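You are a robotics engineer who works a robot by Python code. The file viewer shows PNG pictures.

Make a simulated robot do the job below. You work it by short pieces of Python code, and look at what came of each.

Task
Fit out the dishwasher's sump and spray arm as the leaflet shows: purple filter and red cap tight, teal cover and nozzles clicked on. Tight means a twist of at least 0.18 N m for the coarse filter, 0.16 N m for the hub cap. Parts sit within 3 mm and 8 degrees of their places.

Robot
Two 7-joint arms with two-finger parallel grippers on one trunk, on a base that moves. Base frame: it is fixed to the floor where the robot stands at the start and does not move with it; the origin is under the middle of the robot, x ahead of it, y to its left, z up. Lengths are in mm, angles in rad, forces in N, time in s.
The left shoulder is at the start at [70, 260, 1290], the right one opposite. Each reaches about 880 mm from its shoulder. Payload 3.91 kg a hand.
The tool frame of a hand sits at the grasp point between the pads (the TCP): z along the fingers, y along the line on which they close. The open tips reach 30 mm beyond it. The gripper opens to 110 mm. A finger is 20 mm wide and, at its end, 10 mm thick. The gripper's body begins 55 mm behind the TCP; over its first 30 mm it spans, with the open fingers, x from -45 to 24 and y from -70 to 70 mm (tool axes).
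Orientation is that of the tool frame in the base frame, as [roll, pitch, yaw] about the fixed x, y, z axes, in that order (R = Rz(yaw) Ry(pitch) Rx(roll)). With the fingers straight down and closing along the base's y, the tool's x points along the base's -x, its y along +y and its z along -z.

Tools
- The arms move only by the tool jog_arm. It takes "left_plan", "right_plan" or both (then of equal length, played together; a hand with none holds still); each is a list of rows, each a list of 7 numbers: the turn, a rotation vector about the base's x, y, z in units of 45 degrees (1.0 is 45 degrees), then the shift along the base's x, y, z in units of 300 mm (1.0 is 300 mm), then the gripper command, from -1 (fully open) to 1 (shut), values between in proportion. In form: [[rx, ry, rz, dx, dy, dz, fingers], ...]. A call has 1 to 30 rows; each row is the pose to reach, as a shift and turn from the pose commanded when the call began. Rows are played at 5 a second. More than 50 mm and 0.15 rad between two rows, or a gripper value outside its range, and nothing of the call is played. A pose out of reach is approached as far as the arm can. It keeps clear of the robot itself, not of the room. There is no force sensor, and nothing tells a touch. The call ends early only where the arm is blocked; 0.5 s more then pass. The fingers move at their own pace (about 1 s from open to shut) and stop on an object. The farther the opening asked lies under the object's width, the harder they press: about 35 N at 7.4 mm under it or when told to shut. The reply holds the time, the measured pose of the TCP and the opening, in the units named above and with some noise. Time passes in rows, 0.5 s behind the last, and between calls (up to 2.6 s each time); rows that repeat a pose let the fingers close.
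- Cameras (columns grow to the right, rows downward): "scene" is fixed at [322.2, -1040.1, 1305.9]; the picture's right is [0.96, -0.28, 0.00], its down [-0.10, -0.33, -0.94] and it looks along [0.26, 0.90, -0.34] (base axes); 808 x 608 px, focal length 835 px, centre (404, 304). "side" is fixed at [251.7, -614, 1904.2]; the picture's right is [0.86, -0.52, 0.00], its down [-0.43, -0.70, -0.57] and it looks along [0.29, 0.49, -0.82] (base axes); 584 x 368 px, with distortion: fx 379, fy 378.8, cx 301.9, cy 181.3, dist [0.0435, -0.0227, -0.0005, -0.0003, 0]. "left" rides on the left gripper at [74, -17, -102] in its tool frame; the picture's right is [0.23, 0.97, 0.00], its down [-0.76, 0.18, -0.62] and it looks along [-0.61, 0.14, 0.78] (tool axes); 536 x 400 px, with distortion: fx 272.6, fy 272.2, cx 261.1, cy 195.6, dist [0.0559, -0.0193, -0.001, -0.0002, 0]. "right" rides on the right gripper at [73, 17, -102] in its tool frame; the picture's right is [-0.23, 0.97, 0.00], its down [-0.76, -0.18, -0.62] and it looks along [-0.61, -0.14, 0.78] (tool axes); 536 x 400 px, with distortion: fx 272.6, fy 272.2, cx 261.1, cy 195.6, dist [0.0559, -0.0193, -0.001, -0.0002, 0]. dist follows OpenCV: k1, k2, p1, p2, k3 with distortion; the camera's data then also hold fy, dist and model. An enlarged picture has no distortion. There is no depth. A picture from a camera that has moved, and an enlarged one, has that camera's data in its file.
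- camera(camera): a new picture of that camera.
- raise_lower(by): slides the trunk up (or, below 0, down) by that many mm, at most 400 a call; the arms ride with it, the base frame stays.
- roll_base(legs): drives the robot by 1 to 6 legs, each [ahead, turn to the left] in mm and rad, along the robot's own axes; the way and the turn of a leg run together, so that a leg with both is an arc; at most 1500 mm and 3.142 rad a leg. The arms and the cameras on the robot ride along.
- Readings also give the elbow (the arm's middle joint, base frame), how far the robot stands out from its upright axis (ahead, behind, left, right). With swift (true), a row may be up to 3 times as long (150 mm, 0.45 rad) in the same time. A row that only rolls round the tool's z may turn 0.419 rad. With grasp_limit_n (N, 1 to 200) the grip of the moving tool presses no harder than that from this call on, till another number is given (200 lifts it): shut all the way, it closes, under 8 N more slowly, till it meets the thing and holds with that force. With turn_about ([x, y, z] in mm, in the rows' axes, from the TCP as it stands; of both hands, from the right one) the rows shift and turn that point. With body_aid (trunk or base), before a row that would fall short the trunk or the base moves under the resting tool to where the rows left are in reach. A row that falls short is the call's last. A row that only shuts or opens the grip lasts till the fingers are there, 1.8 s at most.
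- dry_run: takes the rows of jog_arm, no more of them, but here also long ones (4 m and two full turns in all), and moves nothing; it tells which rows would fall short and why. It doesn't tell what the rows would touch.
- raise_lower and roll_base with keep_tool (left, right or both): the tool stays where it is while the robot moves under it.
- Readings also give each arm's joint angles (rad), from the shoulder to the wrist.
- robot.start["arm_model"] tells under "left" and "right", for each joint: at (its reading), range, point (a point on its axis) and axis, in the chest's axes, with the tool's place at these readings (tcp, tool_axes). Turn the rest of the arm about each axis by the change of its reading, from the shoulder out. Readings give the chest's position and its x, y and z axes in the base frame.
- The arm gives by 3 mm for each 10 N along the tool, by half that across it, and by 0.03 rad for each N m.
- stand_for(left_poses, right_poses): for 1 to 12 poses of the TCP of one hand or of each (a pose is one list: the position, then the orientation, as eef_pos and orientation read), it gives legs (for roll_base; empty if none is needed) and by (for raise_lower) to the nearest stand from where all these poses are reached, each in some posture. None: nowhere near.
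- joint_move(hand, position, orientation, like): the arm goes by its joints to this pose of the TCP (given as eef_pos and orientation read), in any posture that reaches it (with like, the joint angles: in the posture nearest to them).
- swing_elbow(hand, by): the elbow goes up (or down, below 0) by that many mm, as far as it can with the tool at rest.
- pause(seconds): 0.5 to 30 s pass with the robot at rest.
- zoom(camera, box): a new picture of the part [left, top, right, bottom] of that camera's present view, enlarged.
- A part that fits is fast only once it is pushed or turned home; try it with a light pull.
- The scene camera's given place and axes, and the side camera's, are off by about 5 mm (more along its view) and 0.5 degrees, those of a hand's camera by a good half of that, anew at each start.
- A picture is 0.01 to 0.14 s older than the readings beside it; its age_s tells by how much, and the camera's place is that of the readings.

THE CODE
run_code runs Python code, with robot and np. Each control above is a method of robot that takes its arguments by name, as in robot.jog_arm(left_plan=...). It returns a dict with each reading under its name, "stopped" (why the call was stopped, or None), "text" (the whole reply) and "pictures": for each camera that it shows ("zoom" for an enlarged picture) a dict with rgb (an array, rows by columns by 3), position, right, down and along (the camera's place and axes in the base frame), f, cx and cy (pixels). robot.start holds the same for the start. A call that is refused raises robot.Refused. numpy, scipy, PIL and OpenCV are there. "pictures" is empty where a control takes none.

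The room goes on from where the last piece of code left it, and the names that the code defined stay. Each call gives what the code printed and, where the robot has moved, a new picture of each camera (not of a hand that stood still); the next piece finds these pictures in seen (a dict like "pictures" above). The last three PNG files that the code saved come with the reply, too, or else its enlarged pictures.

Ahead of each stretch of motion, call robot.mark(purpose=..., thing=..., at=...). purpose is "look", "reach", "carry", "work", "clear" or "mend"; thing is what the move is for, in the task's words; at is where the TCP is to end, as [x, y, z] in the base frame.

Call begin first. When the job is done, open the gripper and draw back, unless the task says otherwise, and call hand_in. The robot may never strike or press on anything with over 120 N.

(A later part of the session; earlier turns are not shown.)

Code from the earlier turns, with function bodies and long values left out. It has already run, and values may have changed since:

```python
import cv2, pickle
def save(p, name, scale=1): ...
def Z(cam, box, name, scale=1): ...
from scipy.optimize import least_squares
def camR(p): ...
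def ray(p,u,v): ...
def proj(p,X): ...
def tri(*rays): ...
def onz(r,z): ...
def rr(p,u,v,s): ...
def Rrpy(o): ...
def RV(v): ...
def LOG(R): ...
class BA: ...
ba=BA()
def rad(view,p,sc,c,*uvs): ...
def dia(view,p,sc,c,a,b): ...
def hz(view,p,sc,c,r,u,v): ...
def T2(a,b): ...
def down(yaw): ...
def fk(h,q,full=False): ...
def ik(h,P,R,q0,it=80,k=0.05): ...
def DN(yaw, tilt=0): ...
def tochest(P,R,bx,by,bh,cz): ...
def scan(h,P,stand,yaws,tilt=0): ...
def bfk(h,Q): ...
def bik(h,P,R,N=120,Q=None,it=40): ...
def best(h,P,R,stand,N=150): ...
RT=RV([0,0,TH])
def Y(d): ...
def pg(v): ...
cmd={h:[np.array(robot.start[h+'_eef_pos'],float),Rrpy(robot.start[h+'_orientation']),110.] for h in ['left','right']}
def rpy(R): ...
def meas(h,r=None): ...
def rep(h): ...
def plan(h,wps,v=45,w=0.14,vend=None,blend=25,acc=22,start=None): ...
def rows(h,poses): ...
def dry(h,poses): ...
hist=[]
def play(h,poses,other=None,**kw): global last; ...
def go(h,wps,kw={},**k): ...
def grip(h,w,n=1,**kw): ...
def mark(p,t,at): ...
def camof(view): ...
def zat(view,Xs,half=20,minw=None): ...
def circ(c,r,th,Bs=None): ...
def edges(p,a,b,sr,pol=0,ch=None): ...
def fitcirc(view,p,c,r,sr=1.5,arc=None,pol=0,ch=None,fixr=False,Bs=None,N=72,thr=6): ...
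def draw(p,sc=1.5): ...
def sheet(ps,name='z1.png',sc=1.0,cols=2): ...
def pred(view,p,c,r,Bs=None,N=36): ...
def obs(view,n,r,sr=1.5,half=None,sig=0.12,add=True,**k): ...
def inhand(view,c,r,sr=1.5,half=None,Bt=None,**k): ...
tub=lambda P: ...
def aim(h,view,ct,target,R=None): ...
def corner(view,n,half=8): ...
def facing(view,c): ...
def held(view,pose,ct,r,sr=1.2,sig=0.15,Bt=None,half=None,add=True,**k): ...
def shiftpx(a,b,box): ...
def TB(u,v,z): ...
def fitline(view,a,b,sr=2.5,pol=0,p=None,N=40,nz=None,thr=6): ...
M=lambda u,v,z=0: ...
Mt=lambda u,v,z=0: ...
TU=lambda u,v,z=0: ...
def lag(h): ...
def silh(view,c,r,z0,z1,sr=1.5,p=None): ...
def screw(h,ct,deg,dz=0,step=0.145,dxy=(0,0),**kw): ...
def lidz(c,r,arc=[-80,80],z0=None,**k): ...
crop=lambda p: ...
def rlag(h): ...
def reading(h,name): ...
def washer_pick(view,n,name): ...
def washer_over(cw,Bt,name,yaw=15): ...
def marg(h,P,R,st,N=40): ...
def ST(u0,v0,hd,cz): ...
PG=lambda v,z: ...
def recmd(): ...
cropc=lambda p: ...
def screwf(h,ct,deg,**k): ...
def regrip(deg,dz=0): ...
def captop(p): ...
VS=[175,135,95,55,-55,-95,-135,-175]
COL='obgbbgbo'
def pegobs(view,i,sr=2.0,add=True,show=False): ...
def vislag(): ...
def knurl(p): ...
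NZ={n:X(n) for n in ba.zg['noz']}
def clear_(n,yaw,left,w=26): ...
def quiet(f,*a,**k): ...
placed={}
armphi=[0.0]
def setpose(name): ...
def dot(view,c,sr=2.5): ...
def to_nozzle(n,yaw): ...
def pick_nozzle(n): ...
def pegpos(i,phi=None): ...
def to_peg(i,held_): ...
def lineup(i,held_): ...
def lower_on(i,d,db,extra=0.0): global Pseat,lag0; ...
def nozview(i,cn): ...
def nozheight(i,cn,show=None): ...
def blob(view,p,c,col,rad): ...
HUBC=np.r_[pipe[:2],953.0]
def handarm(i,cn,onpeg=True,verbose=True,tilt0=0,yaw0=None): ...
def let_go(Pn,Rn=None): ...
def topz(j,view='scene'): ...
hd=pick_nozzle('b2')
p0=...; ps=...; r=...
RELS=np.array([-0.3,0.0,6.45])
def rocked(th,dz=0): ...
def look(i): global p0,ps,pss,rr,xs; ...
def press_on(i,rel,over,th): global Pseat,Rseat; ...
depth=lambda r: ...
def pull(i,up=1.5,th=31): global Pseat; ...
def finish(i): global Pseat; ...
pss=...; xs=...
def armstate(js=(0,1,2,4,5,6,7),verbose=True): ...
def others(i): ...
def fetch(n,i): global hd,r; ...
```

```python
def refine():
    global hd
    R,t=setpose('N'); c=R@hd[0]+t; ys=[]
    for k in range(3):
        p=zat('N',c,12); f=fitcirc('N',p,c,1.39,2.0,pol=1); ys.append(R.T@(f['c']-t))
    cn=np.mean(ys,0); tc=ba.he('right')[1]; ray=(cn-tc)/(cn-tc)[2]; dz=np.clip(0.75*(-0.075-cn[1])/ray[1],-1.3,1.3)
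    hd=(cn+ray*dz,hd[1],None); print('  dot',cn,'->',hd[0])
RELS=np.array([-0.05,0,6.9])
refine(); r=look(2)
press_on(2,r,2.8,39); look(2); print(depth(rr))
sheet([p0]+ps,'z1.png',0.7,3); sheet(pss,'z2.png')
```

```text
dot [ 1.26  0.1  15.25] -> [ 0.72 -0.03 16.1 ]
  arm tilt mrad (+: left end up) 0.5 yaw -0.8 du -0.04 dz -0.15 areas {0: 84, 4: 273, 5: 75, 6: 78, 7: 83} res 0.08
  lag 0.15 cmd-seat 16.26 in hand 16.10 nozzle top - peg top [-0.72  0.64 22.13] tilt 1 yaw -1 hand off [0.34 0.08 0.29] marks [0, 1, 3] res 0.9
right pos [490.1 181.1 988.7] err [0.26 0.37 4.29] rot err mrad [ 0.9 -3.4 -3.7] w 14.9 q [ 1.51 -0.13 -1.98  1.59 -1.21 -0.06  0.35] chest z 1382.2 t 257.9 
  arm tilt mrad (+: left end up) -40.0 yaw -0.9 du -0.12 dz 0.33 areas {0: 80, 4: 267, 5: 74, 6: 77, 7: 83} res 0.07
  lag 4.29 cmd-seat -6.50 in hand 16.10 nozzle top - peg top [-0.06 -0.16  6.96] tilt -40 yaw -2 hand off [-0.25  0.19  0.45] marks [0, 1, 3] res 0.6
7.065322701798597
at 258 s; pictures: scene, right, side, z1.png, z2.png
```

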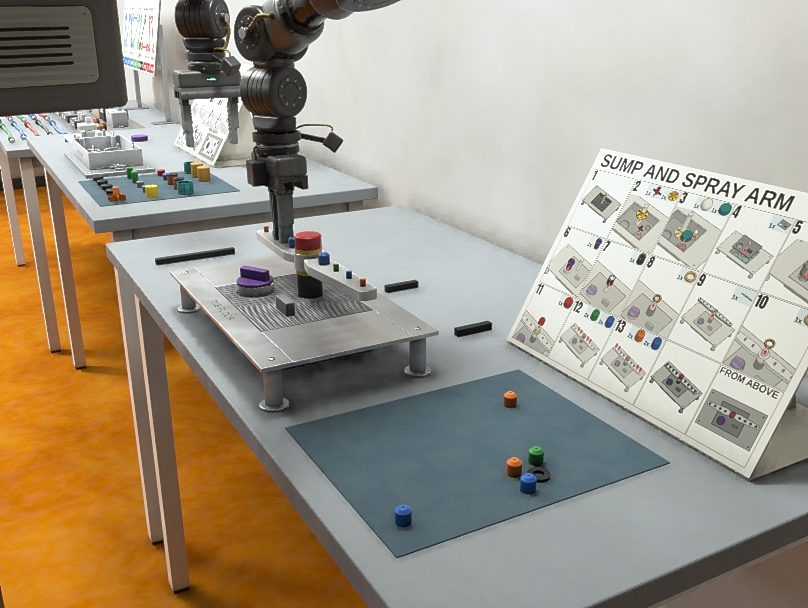

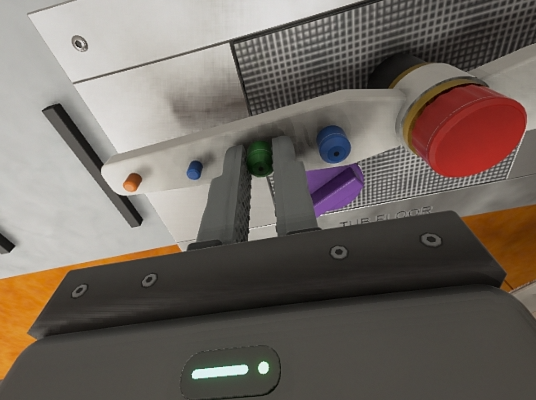

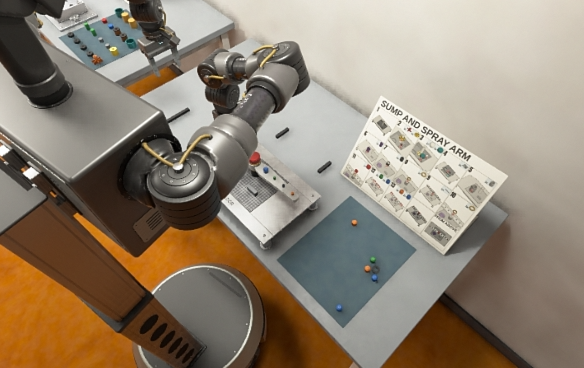

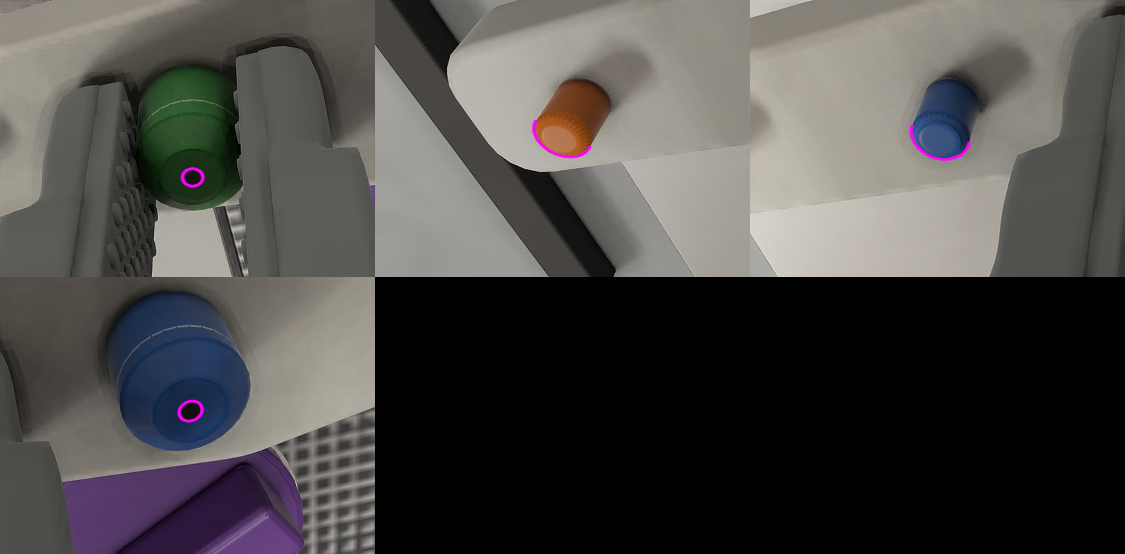

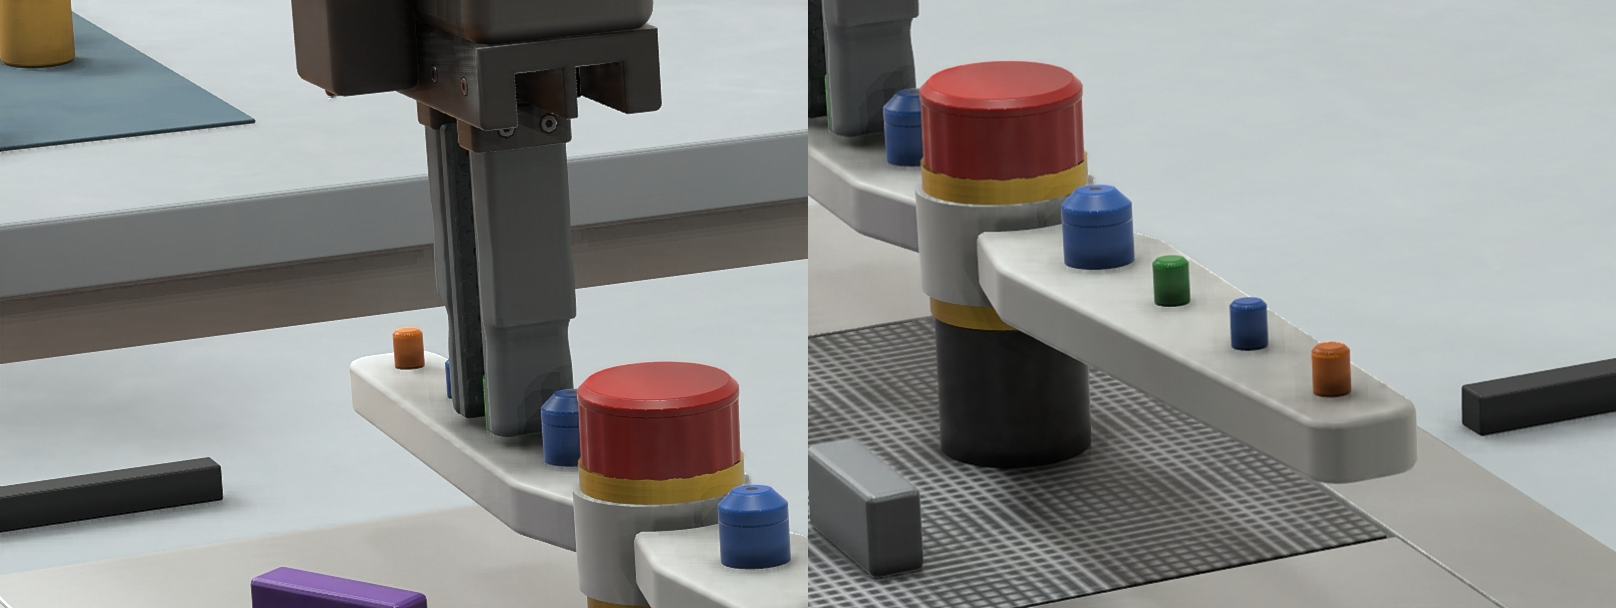

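```python
def onward(n,yaw):
    global xs,pss
    if not to_nozzle(n,yaw): return False
    xs,pss=armstate(); armphi[0]=xs[1]/1000; print([topz(j)[0] for j in placed])
    R,t=setpose('N'); f,p=dot('N',NZ[n]); print(f and f['c']-NZ[n])
    sheet([pss[0],p],'z1.png'); return True
if finish(2): onward('g2',225)
```

```text
right pos [490.5 179.  995.5] err [0.18 0.86 0.18] rot err mrad [ 3.3  0.2 -2.6] w 14.9 q [ 1.51 -0.07 -1.95  1.67 -1.17 -0.11  0.35] chest z 1381.4 t 259.4 
  arm tilt mrad (+: left end up) 34.9 yaw -3.0 du -0.13 dz 0.51 areas {0: 88, 4: 273, 5: 76, 6: 78, 7: 83} res 0.12
  lag 0.18 cmd-seat 4.40 in hand 16.11 nozzle top - peg top [-0.02 -0.13  7.  ] tilt 38 yaw -4 hand off [ 0.03 -0.24 -0.31] marks [0, 1, 3] res 0.3
depth pressed 7.07 pulled 7.03
right pos [489.1 179.4 991.5] err [-0.68  0.13  0.58] rot err mrad [-0.5  3.5 -3.6] w 23.9 q [ 1.51 -0.1  -1.96  1.63 -1.19 -0.08  0.34] chest z 1381.5 t 260.7 
dry 17 every row is in reach
right pos [ 671.5 -338.7  904.2] err [-0.77 -0.25  1.44] rot err mrad [1.4 2.2 2. ] w 25.9 q [ 1.4   1.16 -2.18  1.64 -0.81 -0.12 -1.71] chest z 1381.0 t 264.8 
  arm tilt mrad (+: left end up) 0.0 yaw 1.8 du -0.35 dz -0.11 areas {0: 86, 1: 78, 2: 257, 4: 273, 5: 76, 6: 78, 7: 81} res 0.15
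[(np.float64(975.49), np.float64(0.21), 0.97, np.float64(1.34)), (np.float64(975.36), np.float64(0.23), 1.0, np.float64(1.33)), (np.float64(975.34), np.float64(0.2), 0.97, np.float64(1.43))]
[-0.24  0.11  0.  ]
at 265 s; pictures: scene, right, side, z1.png
```

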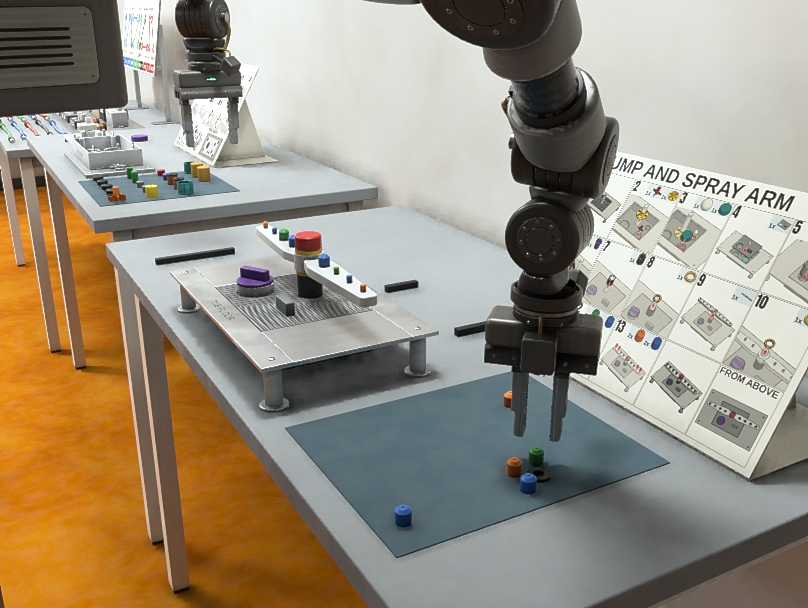

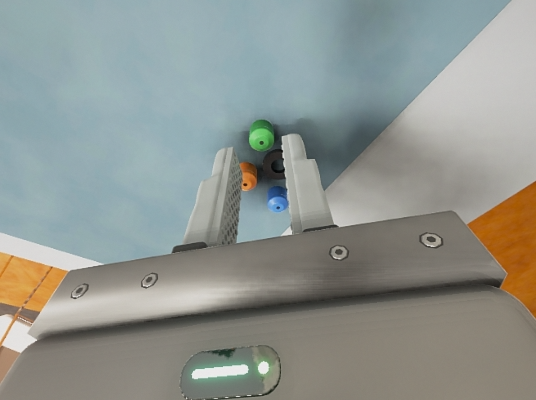

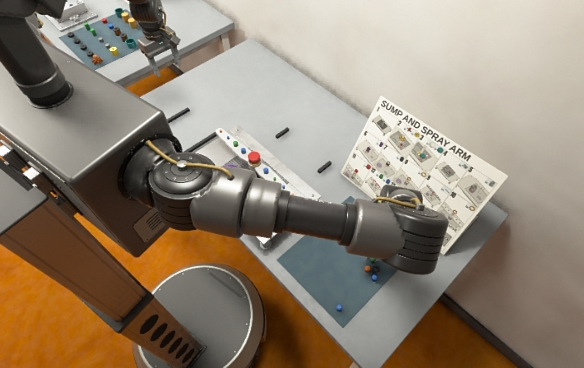

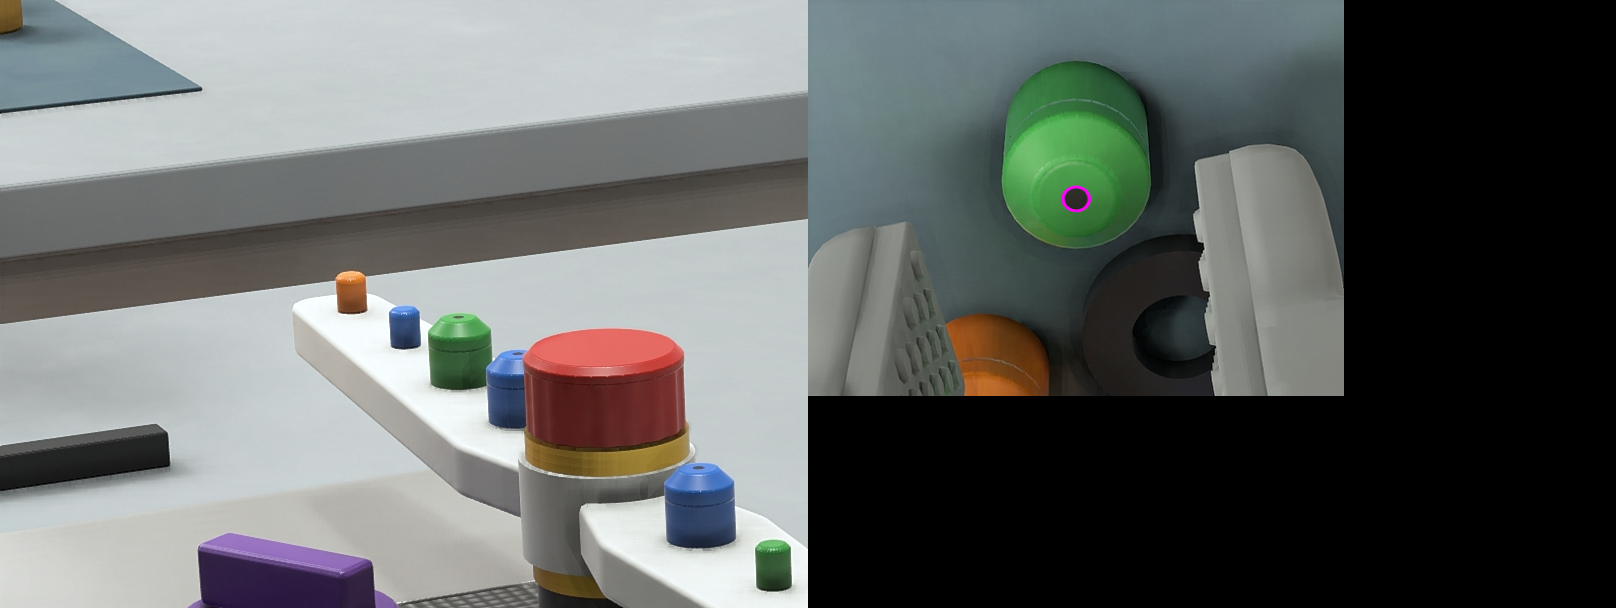

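```python
def fetch(n,i):
    global hd,r
    hd=pick_nozzle(n)
    if hd is None: return False
    refine()
    if not to_peg(i,hd): return False
    r=look(i); d,db,pT,cn2=lineup(i,hd); sheet([pT]+ps,'z1.png',0.7,3); return True
fetch('g2',5)
```

```text
g2 seen off [-0.24  0.11  0.  ]
right pos [ 672.4 -337.8  874. ] err [-0.19  0.52  1.09] rot err mrad [-3.1 -1.1  1. ] w 25.2 q [ 1.32  1.12 -2.18  1.57 -0.73 -0.12 -1.73] chest z 1381.0 t 265.9 
right pos [ 672.5 -338.7  874.8] err [-0.09 -0.38  1.89] rot err mrad [-3.1 -1.1  1. ] w 14.7 q [ 1.32  1.12 -2.18  1.58 -0.74 -0.12 -1.73] chest z 1381.0 t 266.5 
in hand [-0.75  0.03 16.57]
  dot [-0.74  0.03 16.57] -> [-1.08 -0.05 17.09]
dry 17 every row is in reach
right pos [ 533.5   -5.9 1008.8] err [ 0.77 -0.58  0.81] rot err mrad [ 3.  -0.4 -1.6] w 14.6 q [ 1.54  0.4  -1.98  2.14 -1.22 -0.25  0.32] chest z 1381.6 t 269.9 
  arm tilt mrad (+: left end up) 0.2 yaw 1.6 du -0.38 dz -0.13 areas {0: 86, 1: 78, 2: 257, 6: 77, 7: 84} res 0.14
  lag 0.81 cmd-seat 17.08 in hand 17.09 nozzle top - peg top [ 0.07  0.01 23.28] tilt 0 yaw 1 hand off [-0.27  0.37  0.15] marks [4, 6, 7] res 1.0
marks [4, 6, 7] res 0.6 arm mrad 1.2 in hand [-1.08 -0.07 17.09] nozzle-peg (tub axes) [0.12 0.05 6.27] by peg foot [ 0.41 -0.02  6.27]
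at 270 s; pictures: scene, right, side, z1.png
```

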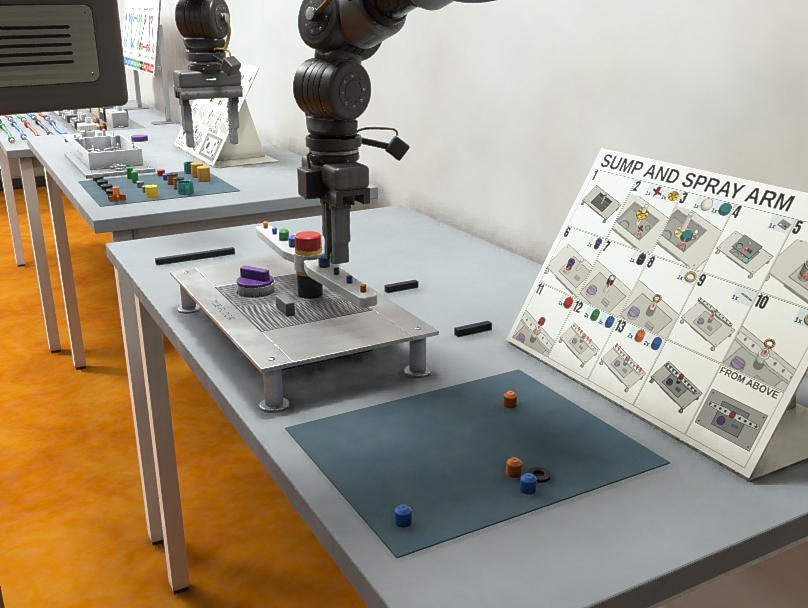

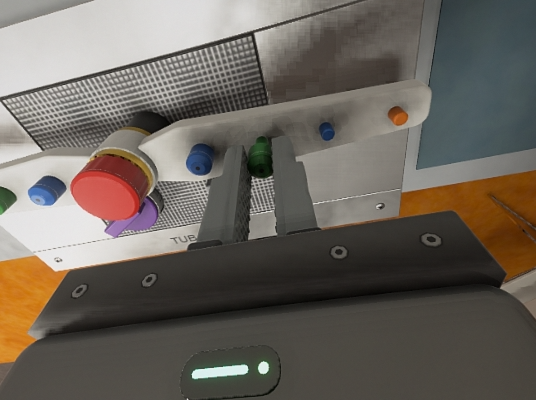

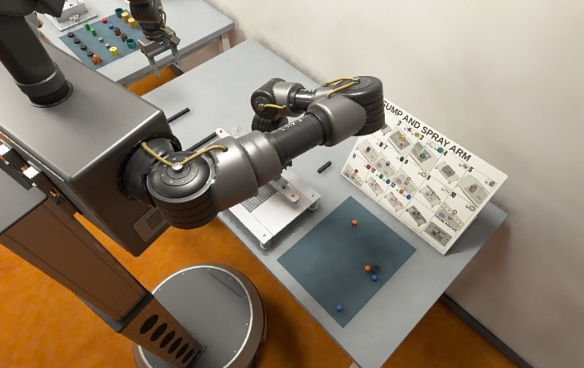

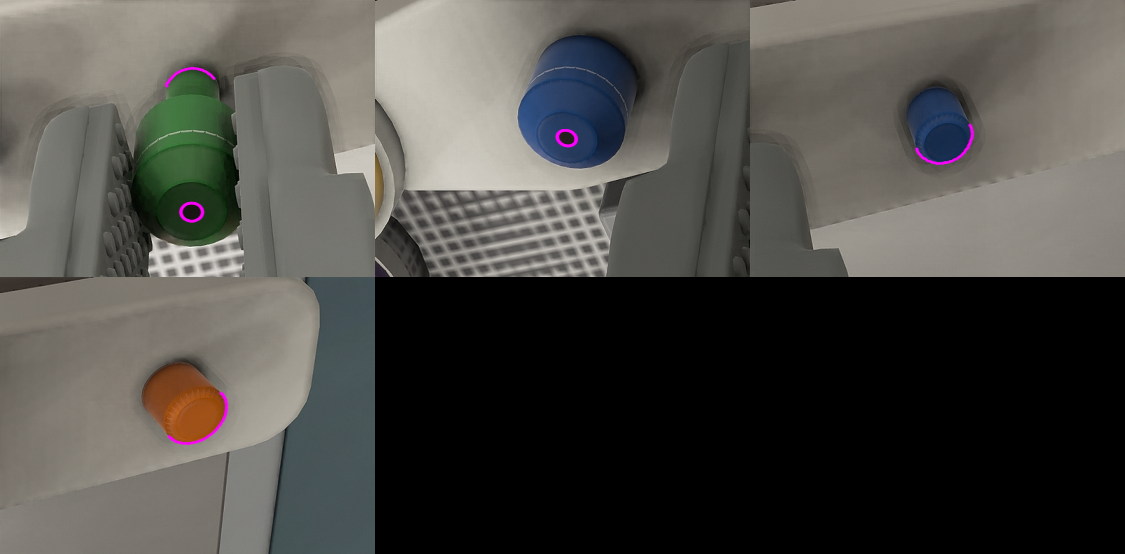

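```python
def seat(i,over,th):
    press_on(i,r,over,th); look(i); print('depth',round(depth(rr),2))
    if depth(rr)>7.45: sheet([p0]+ps,'z1.png',0.7,3); return False
    return True
if seat(5,2.8,39) and finish(5): onward('b4',180)
```

```text
right pos [531.3  -6.3 989. ] err [-1.63  0.46  3.93] rot err mrad [ 3.4  2.8 -2.7] w 14.6 q [ 1.49  0.43 -1.99  2.11 -1.17 -0.3   0.25] chest z 1381.3 t 272.5 
  arm tilt mrad (+: left end up) 40.5 yaw -1.1 du -0.17 dz 0.48 areas {0: 89, 1: 77, 2: 259, 6: 79, 7: 84} res 0.11
  lag 3.93 cmd-seat -6.54 in hand 17.10 nozzle top - peg top [-0.15 -0.06  6.63] tilt 42 yaw -3 hand off [ 0.33 -0.43  0.47] marks [4, 6, 7] res 0.7
depth 6.87
right pos [531.8  -3.6 995.7] err [-0.65  0.52 -0.35] rot err mrad [ 2.2  2.5 -3.6] w 14.6 q [ 1.51  0.37 -1.99  2.1  -1.24 -0.26  0.32] chest z 1382.4 t 273.9 
  arm tilt mrad (+: left end up) -34.4 yaw 4.1 du -0.10 dz 0.41 areas {0: 79, 1: 78, 2: 255, 6: 76, 7: 84} res 0.22
  lag -0.35 cmd-seat 4.43 in hand 17.09 nozzle top - peg top [-0.18 -0.1   6.62] tilt -37 yaw 2 hand off [ 0.2  -0.19 -0.21] marks [4, 6, 7] res 0.7
depth pressed 6.87 pulled 6.90
right pos [531.5  -5.3 992.5] err [-0.85  0.12  0.89] rot err mrad [ 0.7  0.2 -1.6] w 23.7 q [ 1.5   0.39 -1.99  2.1  -1.21 -0.28  0.29] chest z 1382.5 t 275.1 
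dry 14 every row is in reach
right pos [ 506.9 -402.   903.1] err [-0.39  0.21  0.35] rot err mrad [ 3.3  1.7 -1.6] w 25.8 q [ 1.22  1.52 -2.21  2.04 -0.64 -0.4  -1.06] chest z 1381.6 t 278.3 
  arm tilt mrad (+: left end up) 0.2 yaw 1.8 du 0.04 dz -0.21 areas {0: 86, 1: 78, 2: 257, 4: 273, 5: 260} res 0.15
[(np.float64(975.41), np.float64(0.08), 0.93, np.float64(1.35)), (np.float64(975.28), np.float64(0.17), 1.0, np.float64(1.36)), (np.float64(975.27), np.float64(0.2), 0.97, np.float64(1.46)), (np.float64(975.29), np.float64(0.35), 1.0, np.float64(1.34))]
[-0.08 -0.04  0.  ]
at 278 s; pictures: scene, right, side, z1.png
```

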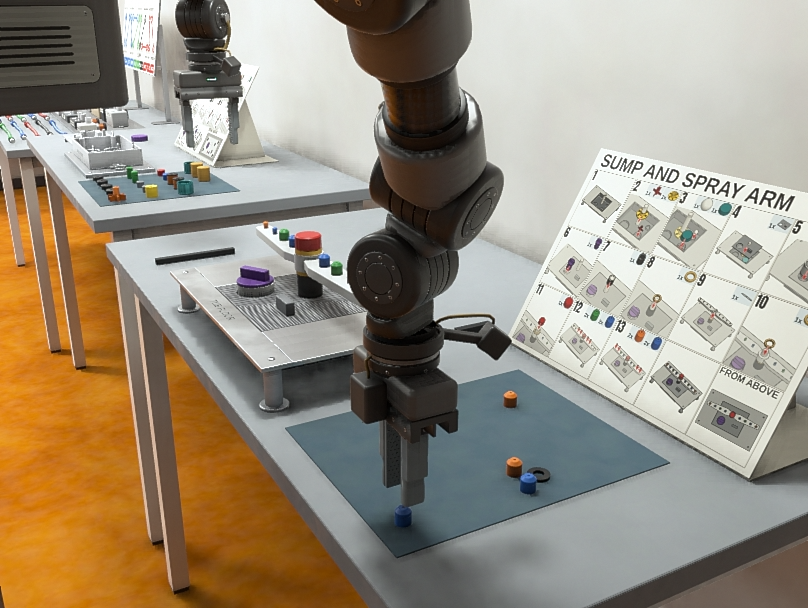

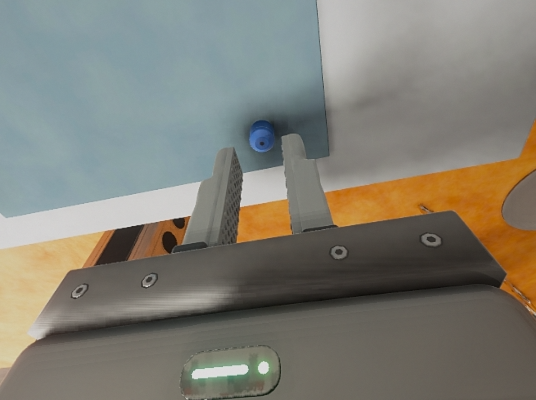

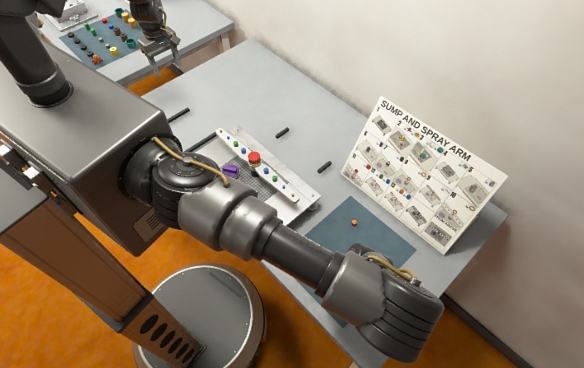

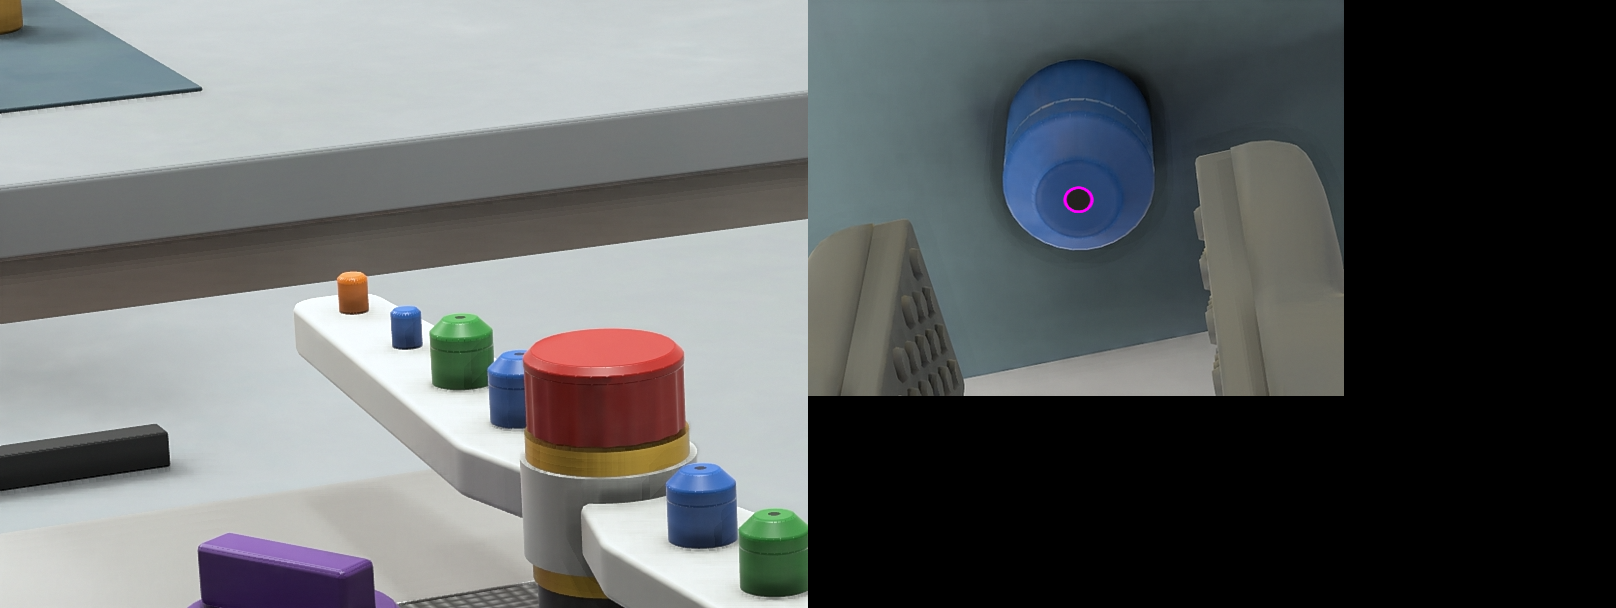

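```python
fetch('b4',1)
```

```text
b4 seen off [-0.09 -0.04  0.  ]
right pos [ 507.6 -403.9  875. ] err [ 0.08 -1.31  1.44] rot err mrad [ 5.2  2.2 -1.6] w 25.8 q [ 1.14  1.45 -2.24  1.97 -0.52 -0.4  -1.08] chest z 1381.6 t 279.3 
right pos [ 507.9 -403.7  875.1] err [ 0.38 -1.11  1.54] rot err mrad [ 5.2  2.2 -1.6] w 14.9 q [ 1.14  1.45 -2.24  1.97 -0.52 -0.39 -1.08] chest z 1381.6 t 280.1 
in hand [-0.45 -0.12 17.02]
  dot [-0.43 -0.09 17.02] -> [-0.38 -0.08 16.96]
dry 23 every row is in reach
right pos [ 482.2  218.5 1008.6] err [ 0.21 -0.48  0.74] rot err mrad [ 2.8  0.1 -1.6] w 14.9 q [ 1.55 -0.2  -1.96  1.51 -1.19 -0.    0.34] chest z 1383.0 t 284.8 
  arm tilt mrad (+: left end up) -0.1 yaw 2.6 du -0.07 dz -0.36 areas {2: 251, 4: 271, 5: 262, 6: 78, 7: 82} res 0.14
  lag 0.74 cmd-seat 16.24 in hand 16.96 nozzle top - peg top [ 0.18  0.82 23.62] tilt 0 yaw 1 hand off [0.24 0.88 0.49] marks [0, 2, 3] res 1.0
marks [0, 2, 3] res 1.0 arm mrad 0.9 in hand [-0.43 -0.09 16.96] nozzle-peg (tub axes) [0.15 0.77 6.56] by peg foot [0.35 0.61 6.56]
at 285 s; pictures: scene, right, side, z1.png
```

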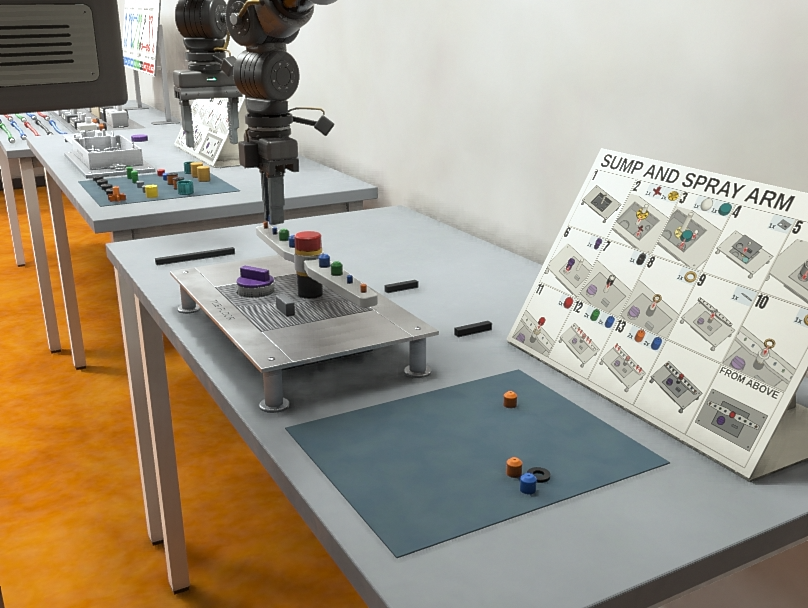

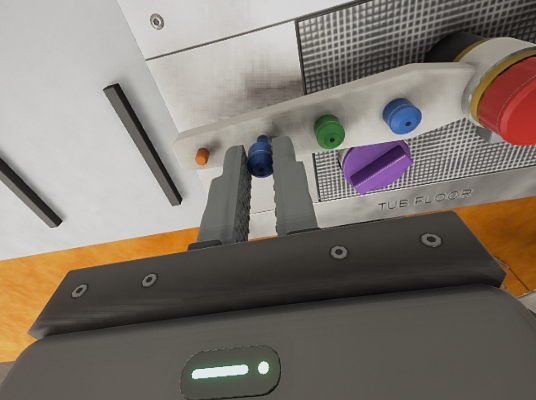

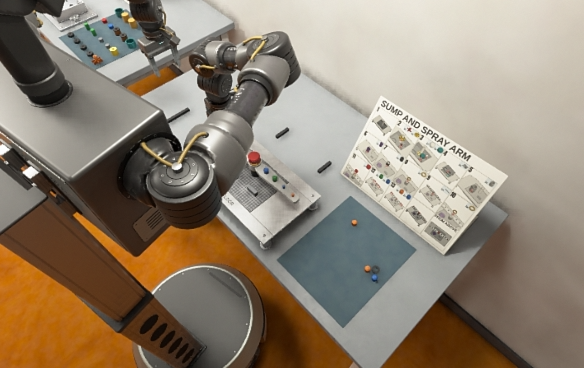

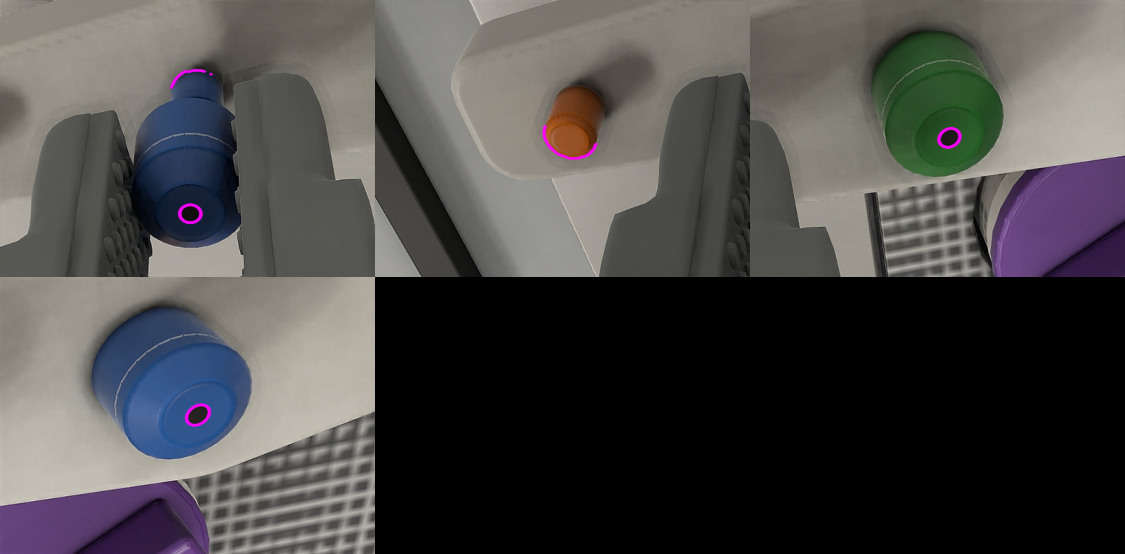

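```python
pull.__defaults__=(1.3,34)
ok=seat(1,2.8,44) and finish(1)
if ok: onward('b3',225)
```

```text
right pos [481.2 220.8 990.6] err [-0.41  1.15  8.19] rot err mrad [ 7.2 -2.  -2.6] w 14.9 q [ 1.52 -0.24 -1.99  1.44 -1.2   0.01  0.3 ] chest z 1383.1 t 287.3 
  arm tilt mrad (+: left end up) -45.7 yaw 69.3 du -0.18 dz 0.49 areas {2: 262, 4: 265, 5: 255, 6: 76} res 0.19
  lag 8.19 cmd-seat -8.73 in hand 16.96 nozzle top - peg top [ 8.08 -0.09  9.11] tilt -49 yaw 67 hand off [-0.34  0.33  0.34] marks [0] res 0.1
depth -3.82
right pos [491.3 219.3 998.9] err [-0.08  0.48  1.94] rot err mrad [-5.  -1.6 -0.7] w 14.9 q [ 1.53 -0.17 -1.97  1.5  -1.15 -0.03  0.29] chest z 1383.5 t 288.9 
  arm tilt mrad (+: left end up) 0.8 yaw 58.2 du -0.17 dz -0.22 areas {2: 267, 4: 268, 5: 261, 6: 77, 7: 82} res 0.1
  lag 1.94 cmd-seat 5.83 in hand 16.96 nozzle top - peg top [17.18 -1.37 13.61] tilt 0 yaw 59 hand off [0.29 0.68 0.62] marks [2, 3] res 0.7
depth pressed -3.82 pulled -13.88
NOT CONFIRMED
at 289 s; pictures: scene, right, side, 775_zoom.png, 776_zoom.png, 777_zoom.png
```

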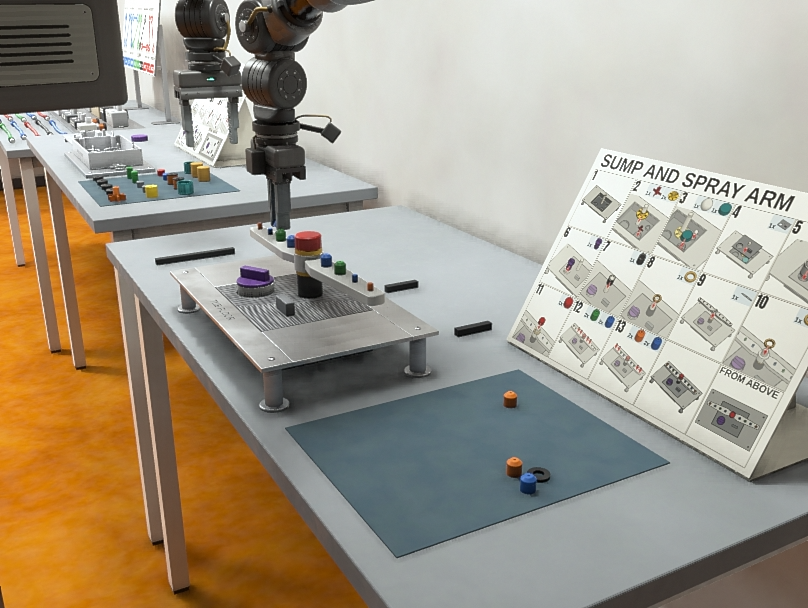

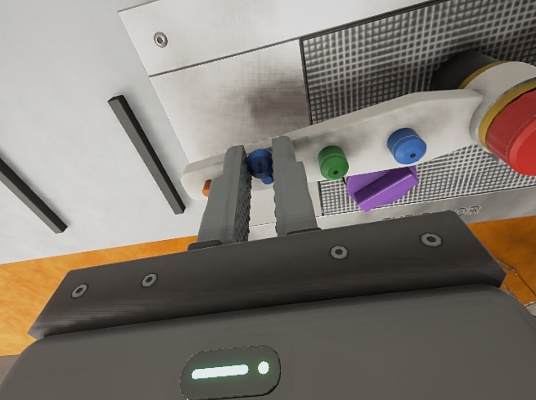

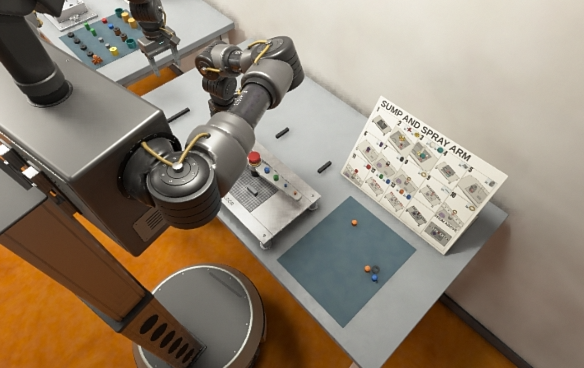

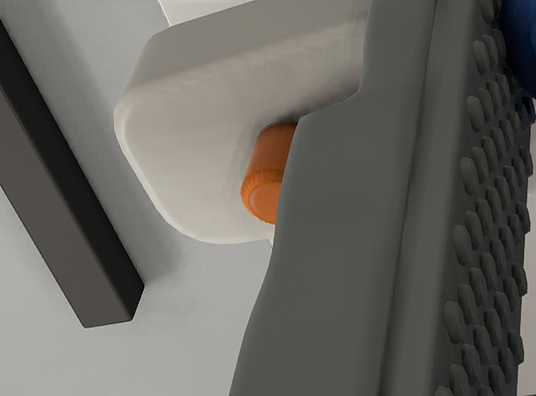

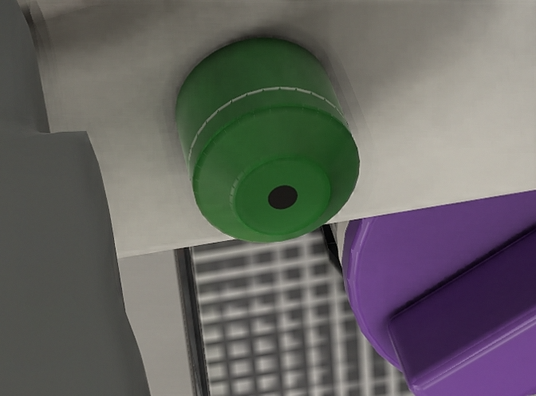

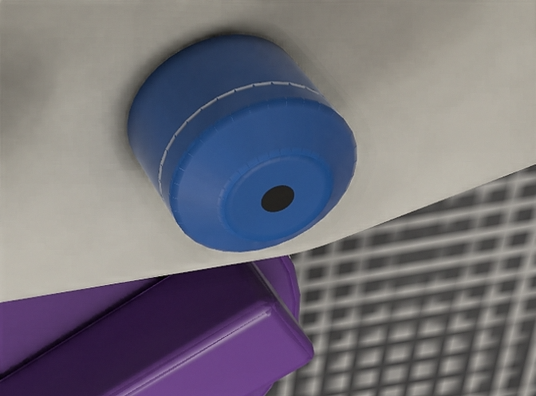

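```python
R,t=setpose('N'); c=R@hd[0]+t
pa=zat('N',c-[0,0,10],22); pb=zat('scene',c-[0,0,5],30); pc=zat('side',c,30)
sheet([pa,p0],'z1.png',1.4); sheet([pb,pc],'z2.png')
for hh in hist[-4:]: print(hh[1][0],hh[2]['right_eef_pos'],hh[2]['right_gripper_width'])
print(r,Pseat,hd[0],hd[1])
```

```text
[ 507.52 -402.59  873.56] [507.9, -403.7, 875.1] 14.9
[ 481.99  218.98 1007.86] [482.2, 218.5, 1008.6] 14.9
[481.61 219.65 982.41] [481.2, 220.8, 990.6] 14.9
[491.38 218.82 996.96] [491.3, 219.3, 998.9] 14.9
[ 0.18  0.82 23.62] [491.08 220.16 991.13] [-0.38 -0.08 16.96] [-0.   -0.01 -1.  ]
at 289 s; pictures: z1.png, z2.png
```

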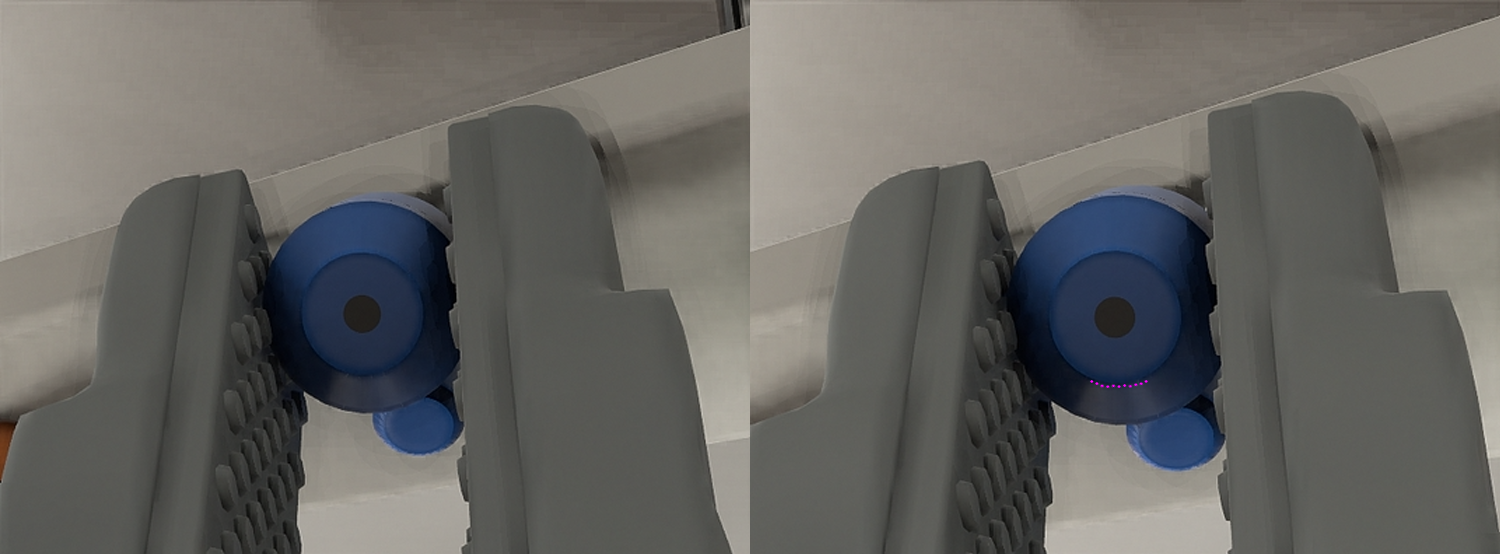

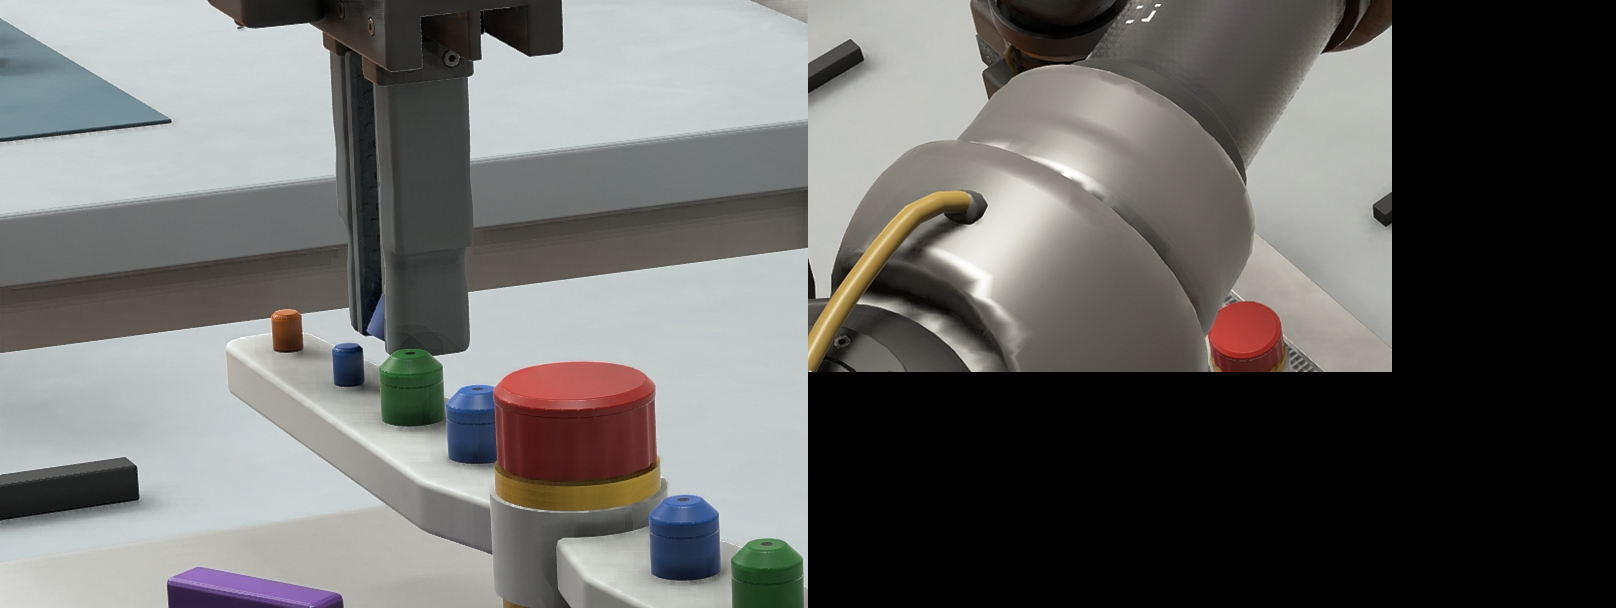

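```python
import os,glob
fs=sorted(glob.glob('pics/*'),key=os.path.getmtime); print(len(fs)); print([os.path.basename(f) for f in fs[-90:]])
```

```text
1676
['536_right.json', '476_zoom.json', '344_scene.json', '588_zoom.png', '161_zoom.json', '533_right.json', '266_side.json', '202_zoom.png', '215_scene.json', '348_scene.json', '550_right.json', '019_zoom.png', '352_zoom.png', '213_zoom.png', '560_zoom.png', '759_zoom.png', '510_left.json', '630_right.json', '592_scene.png', '355_zoom.png', '144_right.json', '047_side.png', '473_right.json', '601_right.png', '397_scene.json', '386_zoom.png', '005_zoom.json', '264_zoom.json', '185_scene.png', '015_zoom.png', '124_zoom.png', '601_left.json', '178_zoom.png', '485_zoom.json', '600_zoom.png', '282_side.png', '761_zoom.json', '341_zoom.png', '644_zoom.png', '348_right.json', '397_left.png', '317_scene.png', '001_scene.json', '142_side.png', '305_zoom.png', '628_zoom.json', '743_right.png', '448_right.png', '730_zoom.png', '586_zoom.png', '246_left.png', '394_zoom.png', '275_zoom.json', '724_zoom.png', '025_right.png', '374_left.png', '562_zoom.json', '348_side.png', '296_right.png', '693_zoom.json', '357_side.png', '160_side.png', '541_zoom.json', '296_left.json', '757_zoom.json', '000_right.json', '509_zoom.json', '545_zoom.png', '506_zoom.json', '000_side.png', '125_zoom.json', '266_side.png', '743_side.png', '257_scene.json', '086_zoom.png', '374_right.png', '294_zoom.png', '723_zoom.png', '120_left.json', '149_zoom.png', '664_side.png', '331_zoom.png', '031_zoom.png', '510_side.png', '545_zoom.json', '542_zoom.png', '445_scene.png', '344_right.json', '564_zoom.json', '123_zoom.png']
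at 289 s; pictures: none, as the robot has not moved
```

```python
from PIL import Image
fs=sorted(f for f in glob.glob('pics/*.png') if int(os.path.basename(f)[:3])>=742)
th_=[]
for f in fs:
    im=cv2.resize(np.array(Image.open(f).convert('RGB')),(240,180)); cv2.putText(im,os.path.basename(f)[:-4],(3,14),0,0.5,(255,255,0),1); th_.append(im)
while len(th_)%7: th_.append(np.zeros_like(th_[0]))
save(np.vstack([np.hstack(th_[k:k+7]) for k in range(0,len(th_),7)]),'z1.png')
```

```text
at 289 s; pictures: z1.png
```

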